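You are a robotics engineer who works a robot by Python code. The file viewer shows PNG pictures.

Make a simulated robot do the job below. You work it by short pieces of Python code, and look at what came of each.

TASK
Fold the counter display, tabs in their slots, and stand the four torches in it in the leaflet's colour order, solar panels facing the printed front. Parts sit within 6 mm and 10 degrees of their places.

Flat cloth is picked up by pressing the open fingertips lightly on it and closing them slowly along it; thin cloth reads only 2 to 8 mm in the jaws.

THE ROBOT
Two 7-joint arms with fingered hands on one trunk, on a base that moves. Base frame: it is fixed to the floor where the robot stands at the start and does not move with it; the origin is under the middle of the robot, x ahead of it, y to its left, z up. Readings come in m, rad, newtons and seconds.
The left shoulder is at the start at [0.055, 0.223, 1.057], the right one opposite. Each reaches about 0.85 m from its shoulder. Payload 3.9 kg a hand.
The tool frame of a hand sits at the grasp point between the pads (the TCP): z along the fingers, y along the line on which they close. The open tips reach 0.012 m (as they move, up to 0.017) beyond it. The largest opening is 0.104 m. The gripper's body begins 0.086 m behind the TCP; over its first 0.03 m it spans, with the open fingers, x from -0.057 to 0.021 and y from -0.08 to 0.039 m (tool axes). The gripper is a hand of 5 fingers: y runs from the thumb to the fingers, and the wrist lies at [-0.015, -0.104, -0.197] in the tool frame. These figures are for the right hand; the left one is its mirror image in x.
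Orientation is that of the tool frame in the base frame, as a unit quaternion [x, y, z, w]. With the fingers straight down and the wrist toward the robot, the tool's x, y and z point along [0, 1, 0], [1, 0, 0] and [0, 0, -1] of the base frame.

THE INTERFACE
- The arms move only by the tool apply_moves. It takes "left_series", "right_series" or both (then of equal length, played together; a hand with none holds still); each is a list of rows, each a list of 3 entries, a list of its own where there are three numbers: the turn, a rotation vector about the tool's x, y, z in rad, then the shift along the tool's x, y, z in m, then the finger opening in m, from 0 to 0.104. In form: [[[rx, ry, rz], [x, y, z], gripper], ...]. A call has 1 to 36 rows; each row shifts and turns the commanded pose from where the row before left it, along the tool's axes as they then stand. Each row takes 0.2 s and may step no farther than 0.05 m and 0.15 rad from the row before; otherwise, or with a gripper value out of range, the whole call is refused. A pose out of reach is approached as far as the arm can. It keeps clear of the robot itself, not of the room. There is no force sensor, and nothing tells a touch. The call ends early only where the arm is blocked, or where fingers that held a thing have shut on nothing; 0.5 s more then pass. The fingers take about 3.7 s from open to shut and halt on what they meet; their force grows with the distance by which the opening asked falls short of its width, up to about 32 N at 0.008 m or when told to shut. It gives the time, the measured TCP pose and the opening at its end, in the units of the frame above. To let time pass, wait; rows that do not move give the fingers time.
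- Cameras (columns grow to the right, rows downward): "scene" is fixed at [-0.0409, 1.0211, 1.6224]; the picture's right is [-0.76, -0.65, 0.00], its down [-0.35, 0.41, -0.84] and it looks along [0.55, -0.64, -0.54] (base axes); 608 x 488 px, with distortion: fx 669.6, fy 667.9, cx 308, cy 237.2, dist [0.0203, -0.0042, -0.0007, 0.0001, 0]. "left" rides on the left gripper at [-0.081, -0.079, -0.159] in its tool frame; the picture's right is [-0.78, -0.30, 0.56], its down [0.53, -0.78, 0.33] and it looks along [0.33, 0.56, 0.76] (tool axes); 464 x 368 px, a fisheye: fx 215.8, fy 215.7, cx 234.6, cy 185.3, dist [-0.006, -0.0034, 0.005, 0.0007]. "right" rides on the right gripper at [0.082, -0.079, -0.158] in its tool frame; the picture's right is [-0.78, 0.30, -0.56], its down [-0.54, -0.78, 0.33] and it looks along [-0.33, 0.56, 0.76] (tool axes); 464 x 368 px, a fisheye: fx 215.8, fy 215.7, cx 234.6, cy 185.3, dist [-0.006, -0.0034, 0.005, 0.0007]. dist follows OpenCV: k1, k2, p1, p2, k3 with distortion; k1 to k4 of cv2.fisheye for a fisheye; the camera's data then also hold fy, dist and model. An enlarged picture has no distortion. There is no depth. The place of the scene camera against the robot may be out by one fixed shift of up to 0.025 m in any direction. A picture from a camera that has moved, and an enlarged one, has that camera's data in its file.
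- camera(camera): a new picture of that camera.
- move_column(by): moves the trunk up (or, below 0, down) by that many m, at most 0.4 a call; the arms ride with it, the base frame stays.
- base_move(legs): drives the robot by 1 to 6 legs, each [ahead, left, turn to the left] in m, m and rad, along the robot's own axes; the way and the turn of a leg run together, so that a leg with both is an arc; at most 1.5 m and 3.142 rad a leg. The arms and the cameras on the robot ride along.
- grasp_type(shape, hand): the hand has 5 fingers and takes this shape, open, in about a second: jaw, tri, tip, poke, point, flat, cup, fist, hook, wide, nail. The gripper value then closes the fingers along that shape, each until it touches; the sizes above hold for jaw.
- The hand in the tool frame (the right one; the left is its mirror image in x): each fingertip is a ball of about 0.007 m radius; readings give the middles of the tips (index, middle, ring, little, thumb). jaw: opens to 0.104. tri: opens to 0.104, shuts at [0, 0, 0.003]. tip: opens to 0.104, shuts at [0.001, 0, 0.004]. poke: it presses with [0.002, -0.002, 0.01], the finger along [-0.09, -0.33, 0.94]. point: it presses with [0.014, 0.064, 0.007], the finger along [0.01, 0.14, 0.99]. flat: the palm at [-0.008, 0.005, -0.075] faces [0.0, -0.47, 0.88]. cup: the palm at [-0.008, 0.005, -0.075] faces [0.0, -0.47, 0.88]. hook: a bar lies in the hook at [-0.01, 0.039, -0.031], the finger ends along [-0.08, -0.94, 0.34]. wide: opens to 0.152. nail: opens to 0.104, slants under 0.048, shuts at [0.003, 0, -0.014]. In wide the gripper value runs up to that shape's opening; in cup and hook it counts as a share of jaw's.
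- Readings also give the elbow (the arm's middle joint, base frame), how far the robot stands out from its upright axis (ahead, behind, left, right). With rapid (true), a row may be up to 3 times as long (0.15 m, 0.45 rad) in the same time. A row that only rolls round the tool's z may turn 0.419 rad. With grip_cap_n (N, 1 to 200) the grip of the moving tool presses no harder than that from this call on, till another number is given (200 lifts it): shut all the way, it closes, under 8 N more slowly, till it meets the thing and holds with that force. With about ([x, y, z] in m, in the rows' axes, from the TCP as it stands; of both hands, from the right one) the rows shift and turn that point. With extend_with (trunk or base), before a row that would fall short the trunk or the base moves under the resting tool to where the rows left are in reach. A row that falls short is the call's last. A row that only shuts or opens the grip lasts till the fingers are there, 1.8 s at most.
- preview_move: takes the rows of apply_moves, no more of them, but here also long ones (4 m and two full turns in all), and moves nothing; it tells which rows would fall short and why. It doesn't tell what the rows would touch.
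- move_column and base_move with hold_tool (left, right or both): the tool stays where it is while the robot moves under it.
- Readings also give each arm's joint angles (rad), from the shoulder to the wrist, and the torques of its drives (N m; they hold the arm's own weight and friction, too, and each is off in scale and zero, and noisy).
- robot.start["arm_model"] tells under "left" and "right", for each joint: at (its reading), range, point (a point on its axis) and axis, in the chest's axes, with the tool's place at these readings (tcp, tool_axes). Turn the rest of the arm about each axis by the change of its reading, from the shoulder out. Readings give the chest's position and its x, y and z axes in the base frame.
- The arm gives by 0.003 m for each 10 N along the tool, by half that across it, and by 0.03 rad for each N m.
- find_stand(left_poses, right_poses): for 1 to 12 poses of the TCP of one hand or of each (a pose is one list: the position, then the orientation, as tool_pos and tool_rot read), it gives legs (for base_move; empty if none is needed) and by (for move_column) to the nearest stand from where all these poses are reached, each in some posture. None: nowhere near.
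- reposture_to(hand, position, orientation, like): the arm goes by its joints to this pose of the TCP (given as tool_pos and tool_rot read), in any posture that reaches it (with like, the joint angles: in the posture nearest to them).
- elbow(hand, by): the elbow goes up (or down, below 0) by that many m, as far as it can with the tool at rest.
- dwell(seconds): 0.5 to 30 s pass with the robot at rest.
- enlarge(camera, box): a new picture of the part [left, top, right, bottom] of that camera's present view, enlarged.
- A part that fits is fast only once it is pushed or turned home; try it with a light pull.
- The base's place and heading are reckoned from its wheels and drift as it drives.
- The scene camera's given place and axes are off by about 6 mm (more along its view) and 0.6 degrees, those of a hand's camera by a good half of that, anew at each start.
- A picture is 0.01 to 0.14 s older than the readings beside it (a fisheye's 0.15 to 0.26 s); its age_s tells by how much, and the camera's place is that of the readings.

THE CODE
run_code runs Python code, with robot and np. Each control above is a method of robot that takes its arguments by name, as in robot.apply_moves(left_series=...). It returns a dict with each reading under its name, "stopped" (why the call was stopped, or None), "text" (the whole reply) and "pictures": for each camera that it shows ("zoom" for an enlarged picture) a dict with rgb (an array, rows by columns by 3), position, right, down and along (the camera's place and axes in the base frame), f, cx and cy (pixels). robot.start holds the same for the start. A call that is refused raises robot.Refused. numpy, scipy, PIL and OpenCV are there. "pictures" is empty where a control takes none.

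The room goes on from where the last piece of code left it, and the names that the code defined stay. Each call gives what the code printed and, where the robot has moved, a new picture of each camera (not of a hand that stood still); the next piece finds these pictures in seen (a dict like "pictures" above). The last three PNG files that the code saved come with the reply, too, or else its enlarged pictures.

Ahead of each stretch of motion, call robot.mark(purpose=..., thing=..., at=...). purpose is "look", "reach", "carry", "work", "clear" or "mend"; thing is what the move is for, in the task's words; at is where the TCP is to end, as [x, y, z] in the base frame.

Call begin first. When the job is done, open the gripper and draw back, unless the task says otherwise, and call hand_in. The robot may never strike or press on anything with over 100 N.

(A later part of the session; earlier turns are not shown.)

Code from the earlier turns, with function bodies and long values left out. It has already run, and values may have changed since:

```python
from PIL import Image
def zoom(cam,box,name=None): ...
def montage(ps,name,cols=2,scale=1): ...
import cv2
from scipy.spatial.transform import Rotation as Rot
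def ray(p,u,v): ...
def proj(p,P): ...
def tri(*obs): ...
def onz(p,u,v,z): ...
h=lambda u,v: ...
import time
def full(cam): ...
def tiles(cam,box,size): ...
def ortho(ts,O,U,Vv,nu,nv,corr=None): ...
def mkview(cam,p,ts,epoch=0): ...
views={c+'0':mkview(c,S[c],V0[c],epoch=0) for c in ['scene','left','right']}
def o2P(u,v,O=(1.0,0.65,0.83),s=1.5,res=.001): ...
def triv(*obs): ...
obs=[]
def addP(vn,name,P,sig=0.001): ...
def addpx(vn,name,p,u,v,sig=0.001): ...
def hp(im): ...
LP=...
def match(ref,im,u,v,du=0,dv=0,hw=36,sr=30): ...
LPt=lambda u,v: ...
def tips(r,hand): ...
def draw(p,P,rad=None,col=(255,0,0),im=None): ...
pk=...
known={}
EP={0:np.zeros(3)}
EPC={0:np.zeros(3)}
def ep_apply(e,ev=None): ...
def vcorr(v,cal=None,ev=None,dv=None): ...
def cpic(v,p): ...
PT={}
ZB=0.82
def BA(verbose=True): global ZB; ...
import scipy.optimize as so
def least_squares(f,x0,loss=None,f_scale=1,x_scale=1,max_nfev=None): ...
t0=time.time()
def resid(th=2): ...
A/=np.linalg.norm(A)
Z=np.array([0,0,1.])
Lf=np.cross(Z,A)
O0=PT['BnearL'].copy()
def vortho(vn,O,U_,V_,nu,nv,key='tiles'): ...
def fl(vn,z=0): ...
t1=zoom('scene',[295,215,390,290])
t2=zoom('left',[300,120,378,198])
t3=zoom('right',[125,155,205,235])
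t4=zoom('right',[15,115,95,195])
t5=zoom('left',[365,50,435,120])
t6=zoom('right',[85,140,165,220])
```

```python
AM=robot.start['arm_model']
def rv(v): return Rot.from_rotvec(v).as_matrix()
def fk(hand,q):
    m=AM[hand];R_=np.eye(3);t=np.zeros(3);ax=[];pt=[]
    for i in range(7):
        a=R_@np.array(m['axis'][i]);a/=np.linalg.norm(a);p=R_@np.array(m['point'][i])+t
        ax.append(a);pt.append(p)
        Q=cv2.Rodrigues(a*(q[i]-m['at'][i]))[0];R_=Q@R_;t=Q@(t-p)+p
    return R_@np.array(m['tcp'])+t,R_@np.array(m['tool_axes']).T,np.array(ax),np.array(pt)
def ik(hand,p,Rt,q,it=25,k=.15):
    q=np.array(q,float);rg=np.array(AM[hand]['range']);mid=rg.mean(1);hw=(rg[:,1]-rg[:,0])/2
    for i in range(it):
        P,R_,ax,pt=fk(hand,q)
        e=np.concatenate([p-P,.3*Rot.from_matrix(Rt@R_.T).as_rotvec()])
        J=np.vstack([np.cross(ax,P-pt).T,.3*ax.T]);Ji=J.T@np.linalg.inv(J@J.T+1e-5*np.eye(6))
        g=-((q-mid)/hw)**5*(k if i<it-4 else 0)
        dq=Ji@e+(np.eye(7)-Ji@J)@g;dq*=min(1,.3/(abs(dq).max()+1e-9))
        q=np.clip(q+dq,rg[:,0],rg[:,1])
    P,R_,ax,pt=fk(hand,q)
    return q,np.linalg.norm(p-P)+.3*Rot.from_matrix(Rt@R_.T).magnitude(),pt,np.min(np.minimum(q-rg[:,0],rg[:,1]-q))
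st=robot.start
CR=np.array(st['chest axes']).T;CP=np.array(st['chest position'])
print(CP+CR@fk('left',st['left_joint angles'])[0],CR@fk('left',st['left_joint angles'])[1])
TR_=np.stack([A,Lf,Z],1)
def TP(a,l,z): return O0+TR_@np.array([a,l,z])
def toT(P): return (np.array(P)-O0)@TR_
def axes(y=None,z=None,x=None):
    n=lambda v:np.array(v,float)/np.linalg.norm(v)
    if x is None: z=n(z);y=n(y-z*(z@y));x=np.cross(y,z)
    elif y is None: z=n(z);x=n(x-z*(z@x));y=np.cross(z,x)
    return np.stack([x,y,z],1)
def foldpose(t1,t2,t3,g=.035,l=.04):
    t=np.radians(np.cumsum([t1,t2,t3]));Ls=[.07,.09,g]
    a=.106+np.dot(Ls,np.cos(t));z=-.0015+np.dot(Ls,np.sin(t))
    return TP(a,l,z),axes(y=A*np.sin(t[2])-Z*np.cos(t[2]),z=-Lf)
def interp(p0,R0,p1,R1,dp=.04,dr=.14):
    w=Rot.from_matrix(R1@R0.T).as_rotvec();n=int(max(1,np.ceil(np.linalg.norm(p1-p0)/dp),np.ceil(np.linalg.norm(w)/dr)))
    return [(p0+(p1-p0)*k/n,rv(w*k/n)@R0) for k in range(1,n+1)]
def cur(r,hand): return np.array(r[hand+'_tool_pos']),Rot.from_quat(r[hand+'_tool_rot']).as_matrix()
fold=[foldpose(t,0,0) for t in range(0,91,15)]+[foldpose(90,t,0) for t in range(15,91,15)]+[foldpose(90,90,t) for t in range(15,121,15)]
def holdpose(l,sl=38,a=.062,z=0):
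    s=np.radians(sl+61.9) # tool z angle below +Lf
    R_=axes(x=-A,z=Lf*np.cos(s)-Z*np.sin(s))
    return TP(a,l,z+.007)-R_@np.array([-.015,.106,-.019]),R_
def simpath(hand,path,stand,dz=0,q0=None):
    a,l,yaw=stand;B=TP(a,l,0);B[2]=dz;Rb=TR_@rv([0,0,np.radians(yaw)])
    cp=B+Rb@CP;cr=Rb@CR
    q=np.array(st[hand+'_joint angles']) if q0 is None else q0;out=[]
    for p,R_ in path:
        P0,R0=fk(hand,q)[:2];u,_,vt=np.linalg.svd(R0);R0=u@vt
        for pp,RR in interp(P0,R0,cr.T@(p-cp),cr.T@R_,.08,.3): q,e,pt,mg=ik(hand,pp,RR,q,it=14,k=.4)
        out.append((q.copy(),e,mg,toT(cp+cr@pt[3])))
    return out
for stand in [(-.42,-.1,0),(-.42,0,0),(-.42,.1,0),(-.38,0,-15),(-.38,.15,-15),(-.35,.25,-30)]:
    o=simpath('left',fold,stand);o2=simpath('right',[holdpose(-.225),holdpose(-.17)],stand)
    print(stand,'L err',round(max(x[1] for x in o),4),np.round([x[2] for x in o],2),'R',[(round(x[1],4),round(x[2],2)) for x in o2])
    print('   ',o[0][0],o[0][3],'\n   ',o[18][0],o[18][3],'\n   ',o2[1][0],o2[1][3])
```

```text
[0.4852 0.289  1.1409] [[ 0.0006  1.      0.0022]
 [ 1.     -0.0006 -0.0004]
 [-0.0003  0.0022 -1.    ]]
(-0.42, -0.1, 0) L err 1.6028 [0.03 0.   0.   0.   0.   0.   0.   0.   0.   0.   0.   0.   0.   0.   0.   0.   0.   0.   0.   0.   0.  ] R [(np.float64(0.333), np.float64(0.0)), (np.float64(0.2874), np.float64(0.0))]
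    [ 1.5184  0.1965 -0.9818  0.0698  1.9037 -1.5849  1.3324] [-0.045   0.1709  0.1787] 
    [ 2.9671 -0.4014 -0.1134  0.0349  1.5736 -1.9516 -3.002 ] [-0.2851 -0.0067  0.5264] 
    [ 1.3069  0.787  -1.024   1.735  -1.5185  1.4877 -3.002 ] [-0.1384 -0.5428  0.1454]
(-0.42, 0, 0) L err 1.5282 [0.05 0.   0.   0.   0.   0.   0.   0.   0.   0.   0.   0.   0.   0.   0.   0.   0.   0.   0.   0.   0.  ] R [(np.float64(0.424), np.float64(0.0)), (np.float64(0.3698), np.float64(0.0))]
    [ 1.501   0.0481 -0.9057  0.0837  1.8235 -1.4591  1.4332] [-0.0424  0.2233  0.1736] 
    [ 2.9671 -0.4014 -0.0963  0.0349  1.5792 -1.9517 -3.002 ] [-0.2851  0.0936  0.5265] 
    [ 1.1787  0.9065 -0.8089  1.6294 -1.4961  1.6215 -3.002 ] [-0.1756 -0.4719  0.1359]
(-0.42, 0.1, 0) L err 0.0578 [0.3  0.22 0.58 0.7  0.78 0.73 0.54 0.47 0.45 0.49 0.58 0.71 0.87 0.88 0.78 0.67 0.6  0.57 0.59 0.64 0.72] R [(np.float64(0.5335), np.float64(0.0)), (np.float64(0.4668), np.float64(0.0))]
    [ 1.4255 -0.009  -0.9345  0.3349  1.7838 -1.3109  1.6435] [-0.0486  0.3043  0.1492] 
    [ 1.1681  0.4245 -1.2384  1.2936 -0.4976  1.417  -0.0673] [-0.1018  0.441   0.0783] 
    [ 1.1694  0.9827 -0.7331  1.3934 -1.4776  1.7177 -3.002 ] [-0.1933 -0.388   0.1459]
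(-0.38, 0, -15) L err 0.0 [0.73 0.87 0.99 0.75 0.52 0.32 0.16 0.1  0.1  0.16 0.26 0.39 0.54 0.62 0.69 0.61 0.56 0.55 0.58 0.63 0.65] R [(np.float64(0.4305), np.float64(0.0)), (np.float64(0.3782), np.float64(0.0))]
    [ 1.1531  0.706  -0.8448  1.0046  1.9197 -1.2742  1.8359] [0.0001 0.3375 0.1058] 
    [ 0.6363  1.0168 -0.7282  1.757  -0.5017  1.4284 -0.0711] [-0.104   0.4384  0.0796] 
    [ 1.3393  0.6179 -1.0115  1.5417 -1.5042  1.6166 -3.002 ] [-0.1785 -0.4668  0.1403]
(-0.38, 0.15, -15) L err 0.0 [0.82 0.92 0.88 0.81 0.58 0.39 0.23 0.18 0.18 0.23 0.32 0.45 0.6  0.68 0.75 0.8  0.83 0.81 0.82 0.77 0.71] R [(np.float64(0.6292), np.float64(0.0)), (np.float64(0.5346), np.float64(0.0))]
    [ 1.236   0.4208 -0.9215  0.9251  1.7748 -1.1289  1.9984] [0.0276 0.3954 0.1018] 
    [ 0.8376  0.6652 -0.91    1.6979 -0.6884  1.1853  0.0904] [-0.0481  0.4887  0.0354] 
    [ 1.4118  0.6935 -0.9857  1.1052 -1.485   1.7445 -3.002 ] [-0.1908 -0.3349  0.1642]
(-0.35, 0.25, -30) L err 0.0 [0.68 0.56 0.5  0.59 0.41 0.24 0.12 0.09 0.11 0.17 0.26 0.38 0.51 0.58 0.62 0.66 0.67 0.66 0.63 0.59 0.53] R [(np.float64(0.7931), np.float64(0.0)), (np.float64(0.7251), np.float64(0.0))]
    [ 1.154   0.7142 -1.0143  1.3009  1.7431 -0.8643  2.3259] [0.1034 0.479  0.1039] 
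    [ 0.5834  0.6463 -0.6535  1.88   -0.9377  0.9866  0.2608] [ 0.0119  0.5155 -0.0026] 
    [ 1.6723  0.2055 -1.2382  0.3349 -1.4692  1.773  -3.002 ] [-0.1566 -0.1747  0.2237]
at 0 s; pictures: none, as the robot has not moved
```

```python
def torch_frame(P1,P2,P3,P4):
    e=(P1+P2-P3-P4);e/=np.linalg.norm(e);w=(P1-P2+P3-P4);w-=e*(w@e);w/=np.linalg.norm(w);n=np.cross(e,w)
    return (P3+P4)/2-e*.008-n*.0125,np.stack([e,w,n],1)   # tail centre; axes: to head, left, panel normal
TF={c:torch_frame(*[PT[c+str(i)] for i in (1,2,3,4)]) for c in 'ybgr'}
for c in TF: print(c,toT(TF[c][0]),TR_.T@TF[c][1][:,0],TR_.T@TF[c][1][:,1])
def gripT(F,s=.092,th=15):
    p,R_=F;t=np.radians(th);return p+R_[:,0]*s,axes(y=R_[:,1],z=-R_[:,2]*np.cos(t)-R_[:,0]*np.sin(t))
def seat(k,up=0,l0=0): return TP(.061,l0-.036-.066*k,up),np.stack([Z,Lf,-A],1)
qa=np.array([1.3,.7,-1,1.6,1.6,-1.5,-1.2]);qb=np.array([1.3,.7,-1,1.6,-1.5,1.5,1.9])
for stand in [(-.38,.0,-5),(-.38,.06,-5),(-.38,.12,-5),(-.40,.08,-10),(-.36,.08,0)]:
    o=simpath('left',fold,stand)
    print(stand,'L err',round(max(x[1] for x in o),4),np.round([x[2] for x in o],2))
    o2=simpath('right',[holdpose(-.225),holdpose(-.17)],stand,q0=qa)
    for x in o2: print('   R',x[0],round(x[1],4),round(x[2],2),x[3])
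for stand in [(-.38,.06,-5),(-.45,-.1,0),(-.45,-.2,0),(-.5,-.15,0)]:
    path=[]
    for c,k in zip('bryg',[3,2,1,0]): path+=[gripT(TF[c]),gripT(seat(k,.08)),gripT(seat(k,0))]
    o=simpath('right',path,stand,q0=qa);print(stand)
    for x in o: print('   T',x[0],round(x[1],4),round(x[2],2),x[3])
```

```text
y [-0.0028 -0.3888  0.0105] [0.994  0.0502 0.0974] [-0.0476  0.9984 -0.0289]
b [ 0.0233 -0.4717  0.0093] [0.9939 0.0147 0.109 ] [-0.0084  0.9983 -0.0578]
g [ 0.0171 -0.5617  0.0087] [ 0.9925 -0.0348  0.1176] [ 0.0404  0.9982 -0.0454]
r [ 0.0218 -0.6644  0.0093] [ 0.9926 -0.0371  0.1158] [ 0.042   0.9983 -0.0405]
(-0.38, 0.0, -5) L err 0.0 [0.65 0.79 0.93 0.91 0.67 0.45 0.28 0.22 0.21 0.26 0.35 0.49 0.64 0.73 0.7  0.6  0.54 0.53 0.55 0.6  0.68]
   R [ 1.3714  1.1039 -1.1507  1.7159  1.845  -1.4656 -1.0855] 0.0 0.54 [-0.2134 -0.5237  0.186 ]
   R [ 1.415   1.0263 -1.2111  1.7976  1.8105 -1.4052 -0.933 ] 0.0 0.6 [-0.1897 -0.5119  0.185 ]
(-0.38, 0.06, -5) L err 0.0 [0.64 0.8  0.9  0.91 0.67 0.46 0.29 0.23 0.22 0.27 0.36 0.49 0.65 0.74 0.82 0.72 0.66 0.64 0.65 0.7  0.77]
   R [ 1.4007  1.1727 -1.1855  1.5921  1.8975 -1.5088 -1.2636] 0.0 0.5 [-0.2317 -0.4726  0.1963]
   R [ 1.4207  1.1193 -1.217   1.707   1.8702 -1.4454 -1.1072] 0.0 0.56 [-0.2155 -0.4658  0.1938]
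(-0.38, 0.12, -5) L err 0.0 [0.55 0.68 0.79 0.86 0.72 0.51 0.33 0.28 0.27 0.32 0.41 0.54 0.69 0.78 0.86 0.81 0.75 0.72 0.74 0.78 0.84]
   R [ 1.4323  1.2056 -1.2163  1.4292  1.9259 -1.5722 -1.442 ] 0.0 0.43 [-0.2402 -0.4164  0.203 ]
   R [ 1.4346  1.1814 -1.2309  1.5801  1.9138 -1.5004 -1.283 ] 0.0 0.51 [-0.233  -0.4136  0.2009]
(-0.4, 0.08, -10) L err 0.0 [0.62 0.85 0.95 0.93 0.68 0.47 0.3  0.24 0.23 0.28 0.37 0.5  0.66 0.75 0.83 0.74 0.68 0.65 0.67 0.72 0.78]
   R [ 1.4989  0.9786 -1.2653  1.372   1.8862 -1.559  -1.3608] 0.0 0.45 [-0.2377 -0.4401  0.1962]
   R [ 1.5065  0.9421 -1.2915  1.501   1.8755 -1.4887 -1.2096] 0.0 0.52 [-0.2271 -0.4343  0.1951]
(-0.36, 0.08, 0) L err 0.0 [0.55 0.68 0.78 0.86 0.68 0.47 0.3  0.24 0.23 0.28 0.37 0.5  0.66 0.75 0.83 0.76 0.7  0.68 0.69 0.73 0.8 ]
   R [ 1.2779  1.3997 -1.1054  1.6867  1.9562 -1.4747 -1.3184] 0.0 0.53 [-0.2347 -0.4626  0.2118]
   R [ 1.2847  1.3467 -1.1065  1.815   1.9141 -1.4207 -1.1491] 0.0 0.59 [-0.2193 -0.4583  0.205 ]
(-0.38, 0.06, -5)
   T [ 1.6568  0.7355 -1.2919  0.3349  1.8158 -1.9701 -1.9164] 0.0165 0.04 [-0.1076 -0.3939  0.2227]
   T [ 1.2983  1.6839 -1.1588  2.3597  1.964  -0.175  -1.791 ] 0.0 0.15 [-0.3865 -0.492   0.2509]
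   T [ 2.311   1.6712 -2.4312  2.3215  2.2446 -0.0692 -2.3298] 0.0 0.13 [-0.381  -0.4921  0.2121]
   T [ 1.7546  0.9493 -1.1566  0.3349  1.6107 -2.0071 -2.1154] 0.1861 0.0 [-0.1619 -0.4394  0.249 ]
   T [ 1.2269  1.4956 -1.0447  2.4828  0.8414 -0.3385 -0.6653] 0.0 0.03 [-0.3313 -0.4946  0.2244]
   T [ 0.8481  1.4533 -0.9952  2.4401  0.0923 -0.2388 -0.1862] 0.0 0.07 [-0.3293 -0.4928  0.2002]
   T [ 1.5535  0.9343 -1.2995  0.9562  2.0222 -1.8139 -1.5537] 0.0 0.19 [-0.1591 -0.436   0.2042]
   T [ 1.153   1.1946 -0.9311  2.5133  0.6199 -0.6861 -0.4972] 0.0318 0.0 [-0.2509 -0.4749  0.172 ]
   T [ 0.8268  1.1723 -0.9497  2.5077  0.2341 -0.5568 -0.4261] 0.0 0.01 [-0.2733 -0.4698  0.1314]
   T [ 1.7326  0.7557 -1.2115  0.1101  1.6271 -2.0071 -2.117 ] 0.0799 0.0 [-0.1123 -0.3989  0.2436]
   T [ 2.9671 -0.4014 -1.1231  0.0349  1.6636 -1.3366 -3.002 ] 1.1479 0.0 [-0.2438 -0.0304  0.517 ]
   T [ 2.9671 -0.4014 -0.9693  0.0349  1.7043 -1.4958 -3.002 ] 1.1837 0.0 [-0.2462 -0.0316  0.5184]
(-0.45, -0.1, 0)
   T [ 1.5878  0.7345 -1.2648  0.7056  1.9345 -1.7713 -1.4977] 0.0 0.24 [-0.1404 -0.5282  0.2056]
   T [ 1.1892  1.0886 -0.9516  2.39    0.6083 -0.7228 -0.5376] 0.0 0.12 [-0.246  -0.6055  0.1602]
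   T [ 0.9058  1.0689 -0.9532  2.3506  0.2973 -0.5936 -0.4792] 0.0 0.16 [-0.2694 -0.6022  0.1175]
   T [ 1.7579  0.6935 -1.1845  0.0349  1.6167 -1.9975 -2.0639] 0.0892 0.0 [-0.1312 -0.518   0.2508]
   T [ 2.9671 -0.4014 -1.3651  0.0349  1.3936 -1.5165 -3.002 ] 1.1706 0.0 [-0.3023 -0.1767  0.5149]
   T [ 2.9671 -0.4014 -1.2318  0.0349  1.4306 -1.5661 -3.002 ] 1.2139 0.0 [-0.3046 -0.1774  0.516 ]
   T [ 2.9671 -0.4014 -1.1262  0.0349  1.4582 -1.7118 -3.002 ] 1.5323 0.0 [-0.3064 -0.1781  0.5169]
   T [ 2.9671 -0.4014 -0.7839  0.0349  1.7297 -1.9609 -3.002 ] 1.0831 0.0 [-0.3111 -0.1818  0.5202]
   T [ 2.9671 -0.4014 -0.7215  0.0349  1.7201 -1.8062 -3.002 ] 1.1698 0.0 [-0.3118 -0.1826  0.5208]
   T [ 2.9671 -0.4014 -0.8653  0.0349  1.4938 -1.7516 -3.002 ] 1.6871 0.0 [-0.3102 -0.1807  0.5194]
   T [ 2.9671 -0.4014 -0.6311  0.0349  1.661  -2.0071 -3.002 ] 1.08 0.0 [-0.3127 -0.1839  0.5217]
   T [ 2.9671 -0.4014 -0.5433  0.0349  1.6843 -1.9418 -3.002 ] 1.172 0.0 [-0.3135 -0.1852  0.5226]
(-0.45, -0.2, 0)
   T [ 1.5279  0.7009 -1.2073  0.9958  1.9203 -1.6428 -1.2153] 0.0 0.36 [-0.1361 -0.6198  0.1902]
   T [ 1.337   0.7218 -1.1393  2.346   0.3772 -1.0169 -0.3716] 0.0 0.17 [-0.1531 -0.6256  0.1448]
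   T [ 1.0763  0.7264 -1.1659  2.3079  0.1163 -0.8937 -0.3797] 0.0 0.21 [-0.1857 -0.6267  0.0858]
   T [ 1.702   0.5779 -1.2125  0.0349  1.717  -1.9423 -1.931 ] 0.0184 0.0 [-0.1099 -0.5861  0.2349]
   T [ 2.9671 -0.4014 -1.3355  0.0349  1.5365 -1.2864 -3.002 ] 1.1882 0.0 [-0.3028 -0.2769  0.5151]
   T [ 2.9671 -0.4014 -1.2104  0.0349  1.5419 -1.4085 -3.002 ] 1.2181 0.0 [-0.305  -0.2775  0.5162]
   T [ 2.9671 -0.4014 -1.2162  0.0349  1.4352 -1.648  -3.002 ] 1.5057 0.0 [-0.3049 -0.2775  0.5161]
   T [ 2.9671 -0.4014 -0.8086  0.0349  1.7631 -1.9393 -3.002 ] 1.0623 0.0 [-0.3109 -0.2814  0.52  ]
   T [ 2.9671 -0.4014 -0.7903  0.0349  1.7014 -1.7515 -3.002 ] 1.1417 0.0 [-0.3111 -0.2817  0.5202]
   T [ 2.9671 -0.4014 -0.8975  0.0349  1.5121 -1.8216 -3.002 ] 1.5998 0.0 [-0.3097 -0.2804  0.5191]
   T [ 2.9671 -0.4014 -0.6263  0.0349  1.7133 -1.9407 -3.002 ] 1.0772 0.0 [-0.3128 -0.284   0.5218]
   T [ 2.9671 -0.4014 -0.5722  0.0349  1.6924 -1.8802 -3.002 ] 1.1565 0.0 [-0.3132 -0.2848  0.5223]
(-0.5, -0.15, 0)
   T [ 1.7316  0.242  -1.1822  0.0349  1.6929 -1.8465 -1.8407] 0.0964 0.0 [-0.1221 -0.4333  0.244 ]
   T [ 2.9671 -0.4014 -1.1847  0.0349  1.6502 -1.9165 -3.002 ] 1.0797 0.0 [-0.3554 -0.2277  0.5164]
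   T [ 2.9671 -0.4014 -1.0412  0.0349  1.7148 -1.6925 -3.002 ] 1.1881 0.0 [-0.3577 -0.2289  0.5177]
   T [ 2.9671 -0.4014 -1.1527  0.0349  1.4895 -1.6619 -3.002 ] 1.7081 0.0 [-0.3559 -0.2279  0.5167]
   T [ 2.9671 -0.4014 -0.8695  0.0349  1.6976 -1.9504 -3.002 ] 1.0892 0.0 [-0.3601 -0.2307  0.5194]
   T [ 2.9671 -0.4014 -0.778   0.0349  1.7164 -1.817  -3.002 ] 1.181 0.0 [-0.3612 -0.2318  0.5203]
   T [ 2.9671 -0.4014 -0.8843  0.0349  1.5372 -1.7577 -3.002 ] 1.5486 0.0 [-0.3599 -0.2305  0.5192]
   T [ 2.9671 -0.4014 -0.6958  0.0349  1.6558 -1.9589 -3.002 ] 1.0921 0.0 [-0.3621 -0.233   0.5211]
   T [ 2.9671 -0.4014 -0.6081  0.0349  1.6751 -1.9177 -3.002 ] 1.1811 0.0 [-0.3629 -0.2342  0.522 ]
   T [ 2.9671 -0.4014 -0.6871  0.0349  1.529  -1.7922 -3.002 ] 1.7 0.0 [-0.3622 -0.2331  0.5212]
   T [ 2.9671 -0.4014 -0.514   0.0349  1.6374 -1.991  -3.002 ] 1.1114 0.0 [-0.3637 -0.2357  0.5229]
   T [ 2.9671 -0.4014 -0.4415  0.0349  1.648  -1.9534 -3.002 ] 1.1971 0.0 [-0.3641 -0.2369  0.5236]
at 0 s; pictures: none, as the robot has not moved
```

```python
p=zoom('left',[100,200,420,368]);print(onz(p,215,414,0))
p2=zoom('left',[330,230,464,368]);print(onz(p2,660-608,381,0),onz(p2,860-608,68,.15),onz(p2,783-608,110,.15))
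montage([zoom('left',[200,250,464,368]),zoom('right',[0,250,264,368])],'a.png',scale=1.4)
```

```text
[-0.3801  0.9881  0.    ]
[-0.3803  0.9812  0.    ] [ 0.2582 -0.0571  0.15  ] [0.2155 0.1793 0.15  ]
at 0 s; pictures: a.png
```

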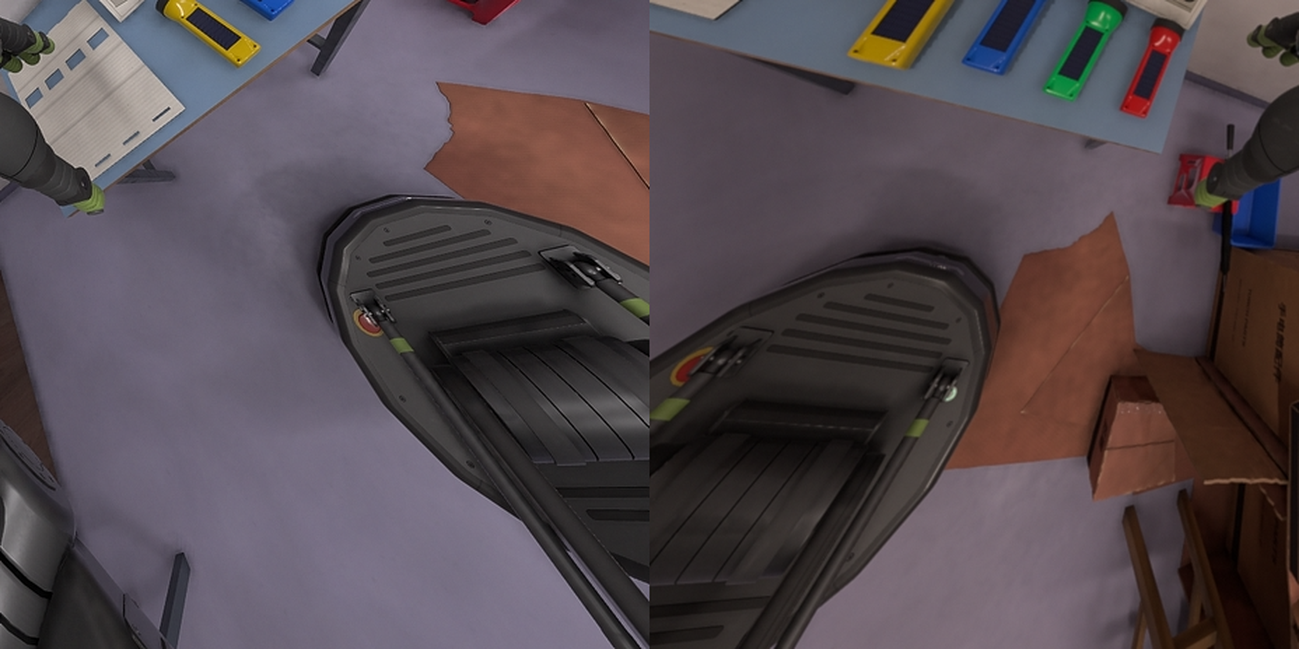

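```python
robot.mark(purpose='reach',thing='counter display',at=[0.69,0.37,1.134])
r=robot.base_move(legs=[[0.108,0.470,0.093]]);print(r['text'])
```

```text
t: 3.1
left_tool_pos: [0.5407, 0.8151, 1.1388]
left_tool_rot: [0.672, 0.741, 0.0, -0.002]
left_grip_width: 0.1036
left_shape: jaw
left_fingertips: [[-0.006, 0.0585, 0.0029], [0.0103, 0.0593, 0.0044], [0.0275, 0.0596, 0.0], [0.043, 0.0573, -0.0189], [-0.0004, -0.0586, 0.0017]]
left_joint angles: [1.868, 0.86, -0.759, 1.742, 1.292, -2.014, 0.684]
left_joint torques: [11.81, 0.09, 6.05, -0.58, -0.29, 1.19, -0.04]
left_elbow: [0.3127, 0.9675, 1.1007]
right_tool_pos: [0.6878, 0.3701, 1.1356]
right_tool_rot: [0.672, 0.741, -0.001, 0.0]
right_grip_width: 0.1036
right_shape: jaw
right_fingertips: [[0.0058, 0.0577, 0.0025], [-0.0109, 0.0587, 0.0045], [-0.0282, 0.0587, 0.0001], [-0.0431, 0.0577, -0.0186], [-0.0007, -0.0593, 0.0019]]
right_joint angles: [2.009, 0.52, -1.08, 1.377, -1.948, 1.791, -2.405]
right_joint torques: [16.9, -2.5, 5.69, 0.08, -0.52, -0.42, -0.2]
right_elbow: [0.4523, 0.1453, 1.1467]
trunk travel left (down, up): [-0.181, 0.211]
robot x, y, heading: [0.0831, 0.4807, 0.095]
stands out: [0.667, 0.421, 0.542, 0.451]
chest position: [0.1015, 0.4827, 1.0627]
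chest axes: [[0.9824, 0.0965, -0.16], [-0.0977, 0.9952, 0.0007], [0.1593, 0.015, 0.9871]]
at 3 s; pictures: scene, right, left
```

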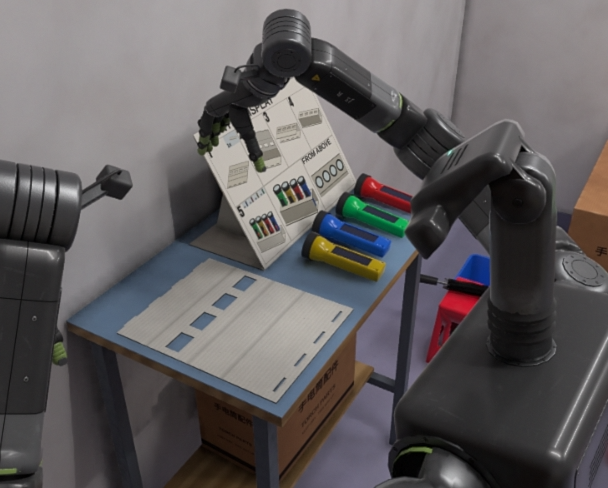

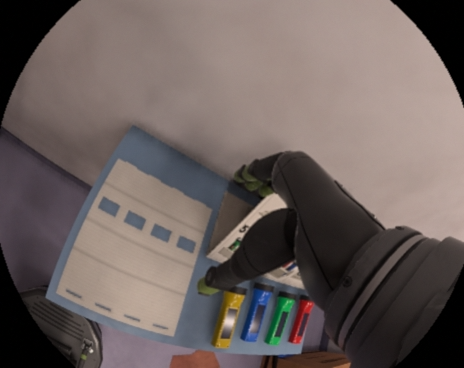

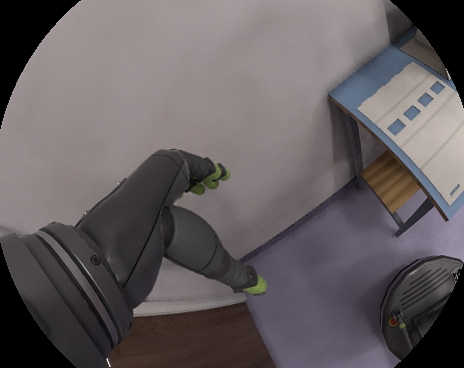

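```python
EP[1]=np.zeros(3);EPC[1]=np.array([0.083,0.48,0]);EPOCH=1;last=r
def newview(name,cam,box=None,size=80,P=None):
    p,_=full(cam)
    v=mkview(cam,p,[],epoch=0 if cam=='scene' else EPOCH);views[name]=v
    if P is not None:
        uv=proj(cpic(v,p),P);H,W_=p['rgb'].shape[:2]
        box=[max(0,uv[:,0].min()-6),max(0,uv[:,1].min()-6),min(W_,uv[:,0].max()+6),min(H,uv[:,1].max()+6)]
    if box is not None: v['tiles']=tiles(cam,box,size)
    return v
def addW(vn,name,P,sig=.001):
    o,M=vcorr(views[vn]);d=M.T@(np.array(P)-o);obs.append((vn,name,d/np.linalg.norm(d),sig))
newview('right1','right',[40,120,315,355],75);newview('left1','left',[325,40,464,225],60);newview('scene1','scene',[295,165,430,285],80)
ims=[vortho(v,TP(.46,.04,0),-Lf*.0004,-A*.0004,900,1260) for v in ['right1','left1']]
Image.fromarray(ims[0]).save('a.png');Image.fromarray(ims[1]).save('b.png')
tl,tr=tips(r,'left'),tips(r,'right')
f1=zoom('scene',[185,105,275,177]);f2=zoom('scene',[15,310,105,382]);sv=views['scene0']
montage([draw(cpic(sv,f1),tr,.007),draw(cpic(sv,f2),tl,.007)],'c.png')
```

```text
at 3 s; pictures: a.png, b.png, c.png
```

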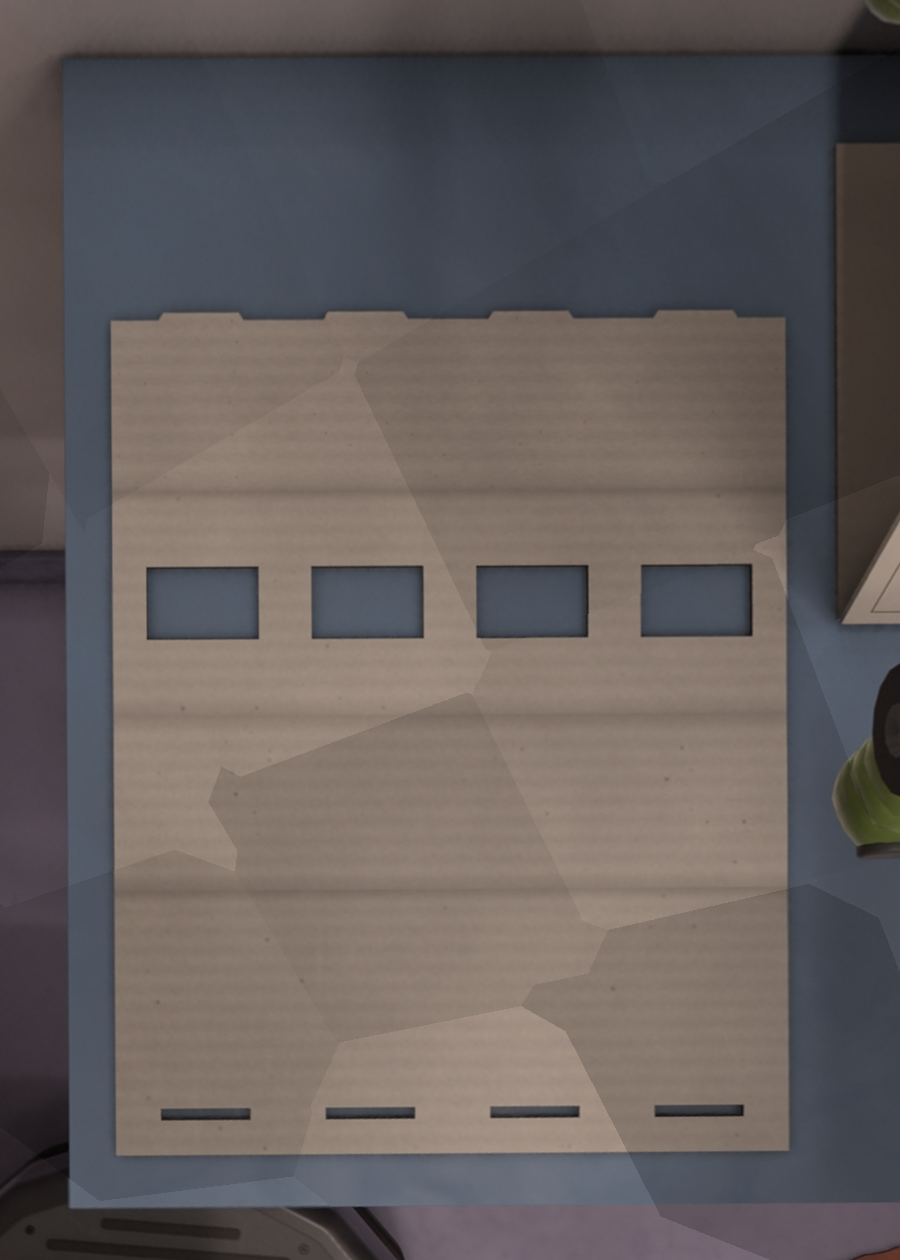

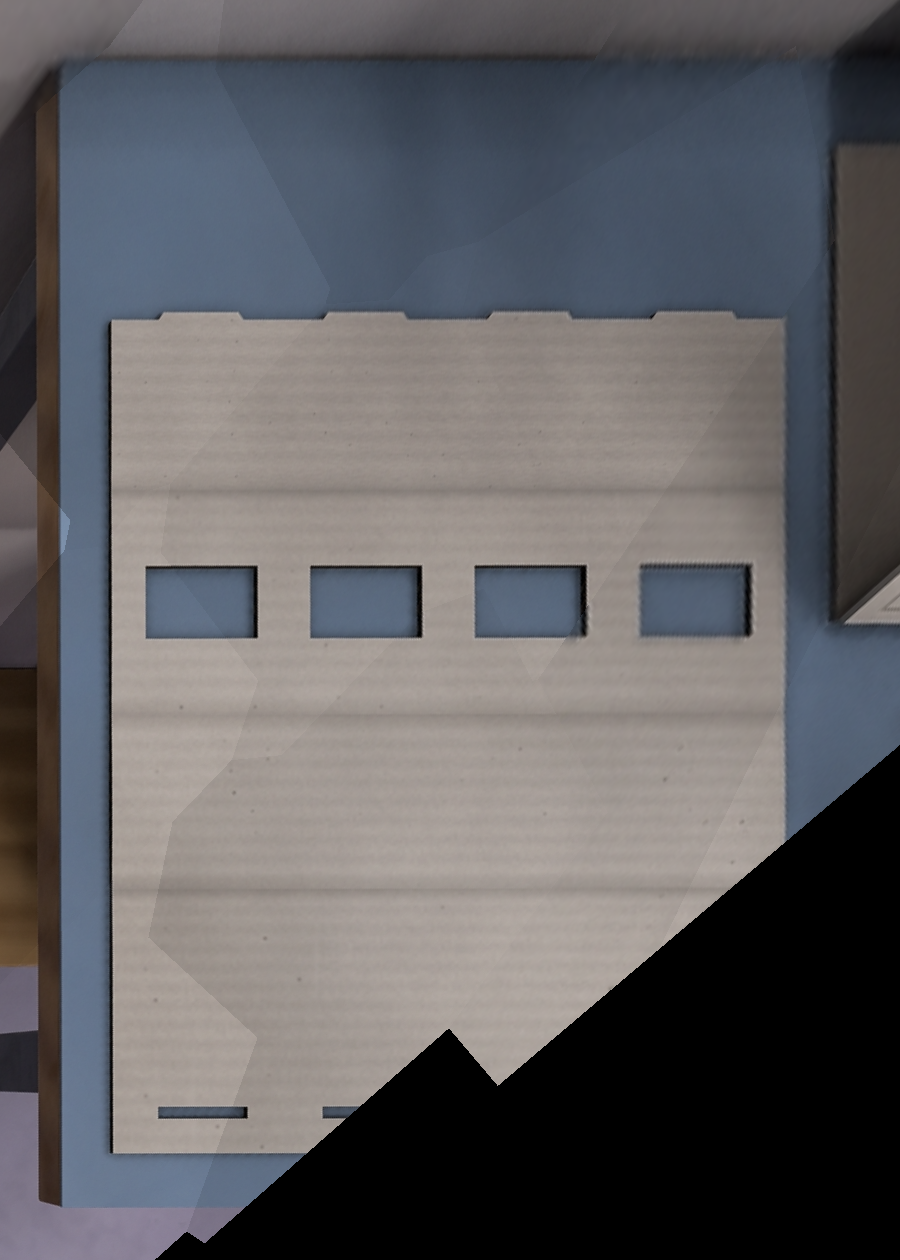

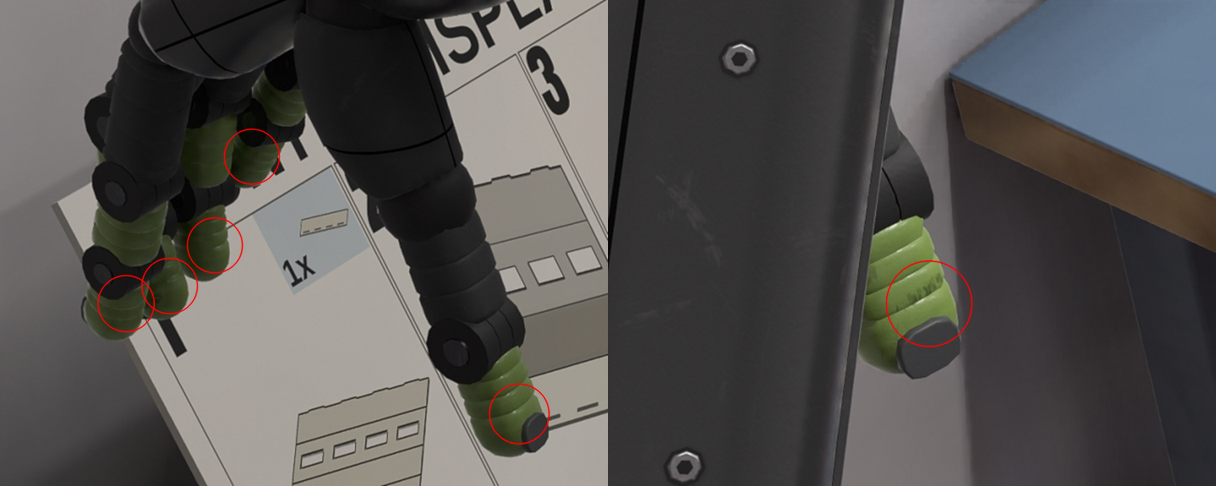

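```python
def corner(g,u,v,su,sv_,inside,L=(6,45),w=7):
    # edges leave the corner along +su (columns) and +sv_ (rows); inside=+1 if the quadrant between them is card
    u,v=int(round(u)),int(round(v))
    cols=[u+su*k for k in range(*L)];rows=[v+sv_*k for k in range(*L)]
    def pkk(pr,sg):
        d=np.diff(pr)*sg;i=int(np.argmax(d));lo,hi=max(0,i-2),min(len(d),i+3);ww=np.clip(d[lo:hi],0,None)
        return (ww@np.arange(lo,hi))/ww.sum()+.5-w
    if g[v-w:v+w+1][:,cols].min()==0 and (g[v-w:v+w+1][:,cols]==0).mean()>.2: return None
    return u+pkk(g[rows][:,u-w:u+w+1].mean(0),su*inside),v+pkk(g[v-w:v+w+1][:,cols].mean(1),sv_*inside)
CN={'BfarL':(1,1,1),'BfarR':(-1,1,1),'BnearL':(1,-1,1),'BnearR':(-1,-1,1)}
for k in '1234': CN.update({f'Bh{k}a':(1,1,-1),f'Bh{k}b':(-1,1,-1),f'Bh{k}c':(-1,-1,-1),f'Bh{k}d':(1,-1,-1)})
oP=lambda u,v:TP(.46-v*.0004,.04-u*.0004,0)
for vn,key,off,ns in [('right1','tiles',(13,5),list(CN)),('left1','tiles',(11,5),[n for n in CN if n!='BnearR']),('scene0','tiles2',(0,0),list(CN)),('left0','tiles2',(0,0),[n for n in CN if n!='BnearL']),('right0','tiles',(0,0),[n for n in pk['right0'] if n[0]=='B'])]:
    g=vortho(vn,TP(.46,.04,0),-Lf*.0004,-A*.0004,900,1260,key)[...,0].astype(float)
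    obs[:]=[o for o in obs if not(o[0]==vn and o[1] in CN)]
    for n in ns:
        t=toT(PT[n]);c=corner(g,(.04-t[1])/.0004+off[0],(.46-t[0])/.0004+off[1],*CN[n])
        if c: addW(vn,n,oP(*c),.0004 if vn=='scene0' else .0007)
addW('right1','TfarL',oP(63,57),.001);addW('right1','TnearL',oP(69.5,1207.5),.001);addW('left1','TnearL',oP(62,1206.5),.001)
for i in range(5): known[f'Fl1_{i}']=(tl[i],1); known[f'Fr1_{i}']=(tr[i],1)
for n,p,u,v in [('Fr1_0',f1,112,312),('Fr1_1',f1,162,289),('Fr1_2',f1,204,256),('Fr1_3',f1,254,163),('Fr1_4',f1,510,427),('Fl1_4',f2,907-608,332)]: addpx('scene0',n,p,u,v,.0012)
BA();resid()
def reframe():
    global A,Lf,O0,TR_
    A=(PT['BfarL']-PT['BnearL'])+(PT['BfarR']-PT['BnearR']);A[2]=0;A/=np.linalg.norm(A)
    Lf=np.cross(Z,A);O0=PT['BnearL'].copy();O0[2]=ZB;TR_=np.stack([A,Lf,Z],1)
reframe()
for n in PT:
    if n[0] in 'BT': print(n,toT(PT[n]))
print(np.linalg.norm(PT['L0']-PT['L20'])/np.linalg.norm(LPt(*LP[0])-LPt(*LP[20]))*.426)
```

```text
rms 0.31045204496005185 ZB 0.8219144176161568 +- 0.0011460312549112226 {'scene': array([-0.011 ,  0.0152,  0.0002, -0.0053,  0.0033,  0.001 ]), 'left': array([ 0.0005, -0.0028, -0.0019, -0.0062,  0.0071,  0.0029]), 'right': array([ 0.0034, -0.0013, -0.0045, -0.0019, -0.0019, -0.0052])} {0: array([0., 0., 0.]), 1: array([-0.0007,  0.0057, -0.0016])} [0.002  0.0015 0.0025 0.0015 0.0017 0.0015 0.0007 0.0007 0.0007 0.002  0.0014 0.0014 0.0007 0.0007 0.0008 0.0018 0.0018 0.0015]
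scene0 Fr1_3 2.3 [2.1527 2.2737 0.2268]
BfarL [ 0.3339  0.0001 -0.    ]
BfarR [ 0.3337 -0.2697 -0.    ]
Bh1a [ 0.2353 -0.0135  0.    ]
Bh1b [ 0.2353 -0.0583  0.    ]
Bh1c [ 0.2062 -0.0583  0.    ]
Bh1d [ 0.2063 -0.0134  0.    ]
Bh2a [ 0.2353 -0.0794  0.    ]
Bh2b [ 0.2353 -0.1243 -0.    ]
Bh2c [ 0.2062 -0.1242  0.    ]
Bh2d [ 0.2063 -0.0793  0.    ]
Bh3a [ 0.2353 -0.1454 -0.    ]
Bh3b [ 0.2352 -0.1902  0.    ]
Bh3c [ 0.2062 -0.1901  0.    ]
Bh3d [ 0.2062 -0.1453 -0.    ]
Bh4a [ 0.2353 -0.2113  0.    ]
Bh4b [ 0.2354 -0.256  -0.    ]
Bh4c [ 0.2063 -0.2559  0.    ]
Bh4d [ 0.2063 -0.2112  0.    ]
BnearL [ 0.  0. -0.]
BnearR [-0.     -0.2696 -0.    ]
TfarL [ 0.4406  0.0188 -0.0021]
TnearL [-0.0217  0.0191 -0.0025]
0.4233279759574565
at 3 s; pictures: none, as the robot has not moved
```

```python
def W_(p,R_=None):
    Rz,t=ep_apply(EPOCH);return (Rz@np.array(p)+t) if R_ is None else (Rz@np.array(p)+t,Rz@R_)
def B_(p,R_=None):
    Rz,t=ep_apply(EPOCH);return Rz.T@(np.array(p)-t) if R_ is None else (Rz.T@(np.array(p)-t),Rz.T@R_)
def pose(hand,r=None): return W_(*cur(r or last,hand))
def chest(r=None):
    r=r or last;u,_,vt=np.linalg.svd(np.array(r['chest axes']).T);return W_(r['chest position'],u@vt)
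def sim(hand,path,q=None):
    cp,cr=chest();q=np.array(last[hand+'_joint angles']) if q is None else q;out=[]
    for p,R_,*_ in path:
        P0,R0=fk(hand,q)[:2];u,_,vt=np.linalg.svd(R0);R0=u@vt
        for pp,RR in interp(P0,R0,cr.T@(p-cp),cr.T@R_,.08,.3): q,e,pt,mg=ik(hand,pp,RR,q,it=14,k=.4)
        out.append((q.copy(),round(float(e),4),round(float(mg),2),toT(cp+cr@pt[3])))
    return out
hov=holdpose(-.225,z=.11)
o=sim('right',[hov],qa);print(o);qh=o[0][0]
cp,cr=chest();q0=np.array(last['right_joint angles'])
for s in np.linspace(0,1,11):
    P,R_,_,pt=fk('right',q0+(qh-q0)*s)
    print(round(s,1),'tcp',toT(cp+cr@P),'fing',toT(cp+cr@(P+R_@[0,.07,.01])),'cam',toT(cp+cr@(P+R_@[.082,-.079,-.158])))
pl=pose('left');pre=foldpose(0,0,0,l=.10)
path=interp(*pl,*pre)
for (p,R_),x in zip(path,sim('left',path)): print(toT(p),toT(p+R_@[-.081,-.079,-.159]),x)
```

```text
[(array([ 1.7563,  1.1074, -1.3105,  1.4933,  2.0137, -1.6929, -1.179 ]), 0.0, 0.31, array([-0.2213, -0.4679,  0.244 ]))]
0.0 tcp [ 0.177  -0.1642  0.3144] fing [ 0.2467 -0.1703  0.3044] cam [ 0.1055 -0.0758  0.4725]
0.1 tcp [ 0.1691 -0.0809  0.3248] fing [ 0.2381 -0.0697  0.3144] cam [ 0.0943 -0.0882  0.5045]
0.2 tcp [ 0.1491 -0.026   0.3843] fing [ 0.2159 -0.0045  0.3758] cam [ 0.0963 -0.1311  0.5395]
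0.3 tcp [ 0.1467 -0.0271  0.4724] fing [ 0.2121 -0.0015  0.4644] cam [ 0.1162 -0.2008  0.5551]
0.4 tcp [ 0.1783 -0.0894  0.5458] fing [ 0.2427 -0.0625  0.5344] cam [ 0.1454 -0.2809  0.5326]
0.5 tcp [ 0.2357 -0.192   0.5612] fing [ 0.2977 -0.1635  0.5426] cam [ 0.1661 -0.3494  0.47  ]
0.6 tcp [ 0.2895 -0.2972  0.4994] fing [ 0.3458 -0.2643  0.4721] cam [ 0.1616 -0.3893  0.385 ]
0.7 tcp [ 0.3054 -0.3682  0.3781] fing [ 0.3521 -0.3278  0.3437] cam [ 0.1263 -0.3974  0.3073]
0.8 tcp [ 0.2633 -0.3875  0.2434] fing [ 0.2968 -0.3375  0.2064] cam [ 0.0695 -0.3857  0.2624]
0.9 tcp [ 0.1684 -0.3651  0.1464] fing [ 0.1859 -0.3052  0.1133] cam [ 0.0098 -0.375   0.2591]
1.0 tcp [ 0.047  -0.3327  0.1165] fing [ 0.047  -0.2655  0.0946] cam [-0.035  -0.3833  0.2857]
[0.1278 0.2891 0.297 ] [0.0611 0.2207 0.4672] (array([ 2.1855,  0.9608, -1.3155,  1.6882,  1.538 , -1.7257,  0.827 ]), 0.0, 0.28, array([-0.1181,  0.5147,  0.33  ]))
[0.1393 0.2765 0.2771] [0.0917 0.2163 0.4565] (array([ 2.2212,  0.939 , -1.447 ,  1.6372,  1.6084, -1.6568,  0.9204]), 0.0, 0.35, array([-0.1156,  0.5097,  0.3369]))
[0.1509 0.2639 0.2572] [0.1222 0.214  0.4437] (array([ 2.188 ,  0.9096, -1.4836,  1.5825,  1.6499, -1.6248,  1.0055]), 0.0, 0.38, array([-0.1059,  0.5025,  0.3334]))
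[0.1624 0.2512 0.2373] [0.1523 0.2137 0.4285] (array([ 2.1358,  0.8797, -1.4929,  1.5246,  1.6855, -1.6002,  1.0844]), 0.0, 0.41, array([-0.095 ,  0.4949,  0.3258]))
[0.174  0.2386 0.2174] [0.1816 0.215  0.411 ] (array([ 2.0751,  0.8498, -1.4885,  1.4638,  1.719 , -1.5775,  1.1576]), 0.0, 0.43, array([-0.0839,  0.4871,  0.3157]))
[0.1855 0.226  0.1975] [0.2098 0.2178 0.391 ] (array([ 2.0083,  0.8193, -1.4729,  1.4005,  1.7505, -1.5561,  1.2256]), 0.0, 0.45, array([-0.0731,  0.479 ,  0.3032]))
[0.1971 0.2134 0.1776] [0.2366 0.2218 0.3685] (array([ 1.9366,  0.7877, -1.4469,  1.3347,  1.7793, -1.536 ,  1.2892]), 0.0, 0.47, array([-0.0628,  0.4705,  0.2886]))
[0.2086 0.2008 0.1577] [0.2618 0.2267 0.3437] (array([ 1.8611,  0.7542, -1.4105,  1.2663,  1.8042, -1.5176,  1.3487]), 0.0, 0.49, array([-0.0533,  0.4614,  0.2721]))
[0.2202 0.1882 0.1378] [0.285  0.2321 0.3165] (array([ 1.7829,  0.7177, -1.364 ,  1.1952,  1.8241, -1.5009,  1.4045]), 0.0, 0.51, array([-0.0448,  0.4514,  0.2537]))
[0.2317 0.1756 0.1179] [0.3062 0.2378 0.2872] (array([ 1.7036,  0.6773, -1.3076,  1.1208,  1.8379, -1.4862,  1.4567]), 0.0, 0.52, array([-0.0373,  0.4403,  0.2341]))
[0.2433 0.163  0.098 ] [0.325  0.2434 0.2559] (array([ 1.625 ,  0.6318, -1.2419,  1.0423,  1.8447, -1.4732,  1.5049]), 0.0, 0.53, array([-0.0311,  0.4277,  0.2134]))
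[0.2548 0.1504 0.0781] [0.3415 0.2486 0.2228] (array([ 1.5493,  0.5803, -1.1673,  0.9585,  1.8434, -1.4618,  1.5486]), 0.0, 0.55, array([-0.0262,  0.4133,  0.1926]))
[0.2664 0.1378 0.0582] [0.3554 0.253  0.1881] (array([ 1.4792,  0.5218, -1.0845,  0.8672,  1.8336, -1.4515,  1.5863]), 0.0, 0.56, array([-0.0225,  0.3966,  0.1723]))
[0.2779 0.1252 0.0383] [0.3668 0.2564 0.1522] (array([ 1.4183,  0.4552, -0.9941,  0.7648,  1.8148, -1.4418,  1.6158]), 0.0, 0.57, array([-0.0197,  0.3774,  0.1537]))
[0.2895 0.1126 0.0184] [0.3756 0.2585 0.1152] (array([ 1.3711,  0.3794, -0.8954,  0.6441,  1.7868, -1.4324,  1.6326]), 0.0, 0.57, array([-0.0173,  0.355 ,  0.1386]))
[ 0.301   0.1    -0.0015] [0.382  0.259  0.0775] (array([ 1.3471,  0.2903, -0.7851,  0.4861,  1.7473, -1.4234,  1.6261]), 0.0, 0.45, array([-0.0142,  0.328 ,  0.1301]))
at 3 s; pictures: none, as the robot has not moved
```

```python
hov=holdpose(-.17,z=.22,a=.02)
o=sim('right',[hov],qa);print(o);qh=o[0][0]
for s in np.linspace(0,1,11):
    P,R_,_,pt=fk('right',q0+(qh-q0)*s)
    print(round(s,1),'tcp',toT(cp+cr@P),'fing',toT(cp+cr@(P+R_@[0,.07,.01])))
def torows(p0,R0,path,g=None):
    rows=[]
    for x in path:
        p,R_=x[0],x[1];gg=x[2] if len(x)>2 else g
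        rows.append([Rot.from_matrix(R0.T@R_).as_rotvec().tolist(),(R0.T@(p-p0)).tolist(),float(gg)]);p0,R0=p,R_
    return rows
print(robot.preview_move(left_series=torows(*pl,[pre]+fold,.03))['text'])
```

```text
[(array([ 2.05  ,  1.0694, -1.3529,  1.6119,  2.1813, -1.7901, -0.9031]), 0.0, 0.22, array([-0.2199, -0.4615,  0.2936]))]
0.0 tcp [ 0.177  -0.1642  0.3144] fing [ 0.2467 -0.1703  0.3044]
0.1 tcp [ 0.1621 -0.0718  0.3397] fing [ 0.2312 -0.0602  0.3306]
0.2 tcp [ 0.1292 -0.0104  0.4144] fing [0.1957 0.0124 0.4071]
0.3 tcp [ 0.1115 -0.0081  0.5171] fing [0.1755 0.0211 0.51  ]
0.4 tcp [ 0.1313 -0.0666  0.6043] fing [ 0.1927 -0.0328  0.5946]
0.5 tcp [ 0.1848 -0.1609  0.6321] fing [ 0.2424 -0.1223  0.6181]
0.6 tcp [ 0.2426 -0.2518  0.5814] fing [ 0.2945 -0.2074  0.563 ]
0.7 tcp [ 0.266  -0.306   0.4699] fing [ 0.3101 -0.2554  0.4479]
0.8 tcp [ 0.2287 -0.3138  0.3439] fing [ 0.2625 -0.2567  0.3193]
0.9 tcp [ 0.1322 -0.2928  0.2536] fing [ 0.1515 -0.2296  0.2284]
1.0 tcp [ 0.005  -0.2777  0.2265] fing [ 0.005  -0.2105  0.2046]
every row is in reach
left fingertips at the last pose, as now bent (base frame): [[0.462, 0.532, 0.827], [0.453, 0.53, 0.841], [0.443, 0.532, 0.855], [0.434, 0.55, 0.87], [0.558, 0.551, 0.891]]
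at 3 s; pictures: scene
```

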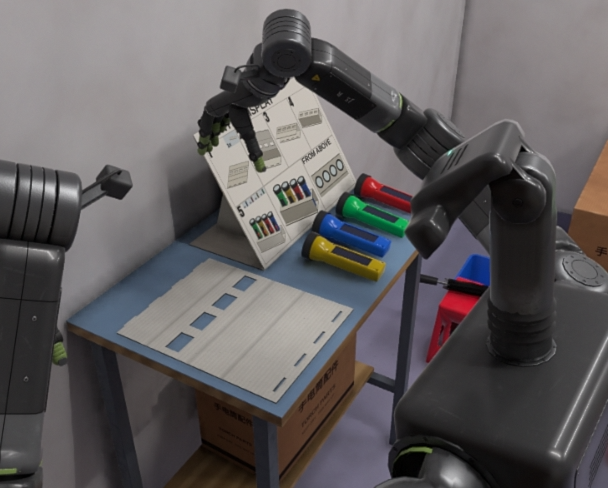

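```python
hov=holdpose(-.19,z=.17,a=.035)
qh=sim('right',[hov],qa)[0][0]
pb,Rb=B_(*hov)
robot.mark(purpose='reach',thing='counter display',at=pb.tolist())
try:
    last=robot.reposture_to(hand='right',position=pb.tolist(),orientation=Rot.from_matrix(Rb).as_quat().tolist(),like=qh.tolist())
    print(last['stopped'],last['t'],last['right_joint angles'])
    last=robot.grasp_type(shape='flat',hand='right');print(last['text'])
except robot.Refused as e: print('refused',e)
```

```text
None 10.6 [1.89, 1.108, -1.299, 1.609, 2.098, -1.752, -1.0]
t: 11.5
left_tool_pos: [0.541, 0.8156, 1.1385]
left_tool_rot: [0.672, 0.741, 0.0, -0.001]
left_grip_width: 0.1036
left_shape: jaw
left_fingertips: [[-0.006, 0.0585, 0.0029], [0.0103, 0.0593, 0.0044], [0.0275, 0.0596, 0.0], [0.043, 0.0573, -0.0189], [-0.0004, -0.0586, 0.0017]]
left_joint angles: [1.869, 0.86, -0.766, 1.738, 1.293, -2.009, 0.684]
left_joint torques: [12.56, -0.82, 5.94, -0.43, -0.33, 1.07, -0.04]
left_elbow: [0.3116, 0.9673, 1.1046]
right_tool_pos: [0.5557, 0.208, 0.9988]
right_tool_rot: [-0.094, 0.992, -0.086, 0.006]
right_grip_width: 0.0
right_shape: flat
right_fingertips: [[0.0121, 0.0959, -0.0227], [-0.0108, 0.105, -0.0172], [-0.0318, 0.0948, -0.0197], [-0.0546, 0.074, -0.0337], [0.0482, 0.0515, -0.0443]]
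right_joint angles: [1.89, 1.108, -1.299, 1.609, 2.098, -1.752, -1.0]
right_joint torques: [12.17, -3.02, 6.9, -0.8, 0.71, 0.51, -0.19]
right_elbow: [0.3475, -0.0012, 1.0907]
trunk travel left (down, up): [-0.181, 0.211]
robot x, y, heading: [0.0831, 0.4808, 0.095]
stands out: [0.564, 0.422, 0.543, 0.577]
chest position: [0.101, 0.4831, 1.0626]
chest axes: [[0.9824, 0.0965, -0.1597], [-0.0977, 0.9952, 0.0002], [0.1589, 0.0154, 0.9872]]
at 12 s; pictures: scene, right
```

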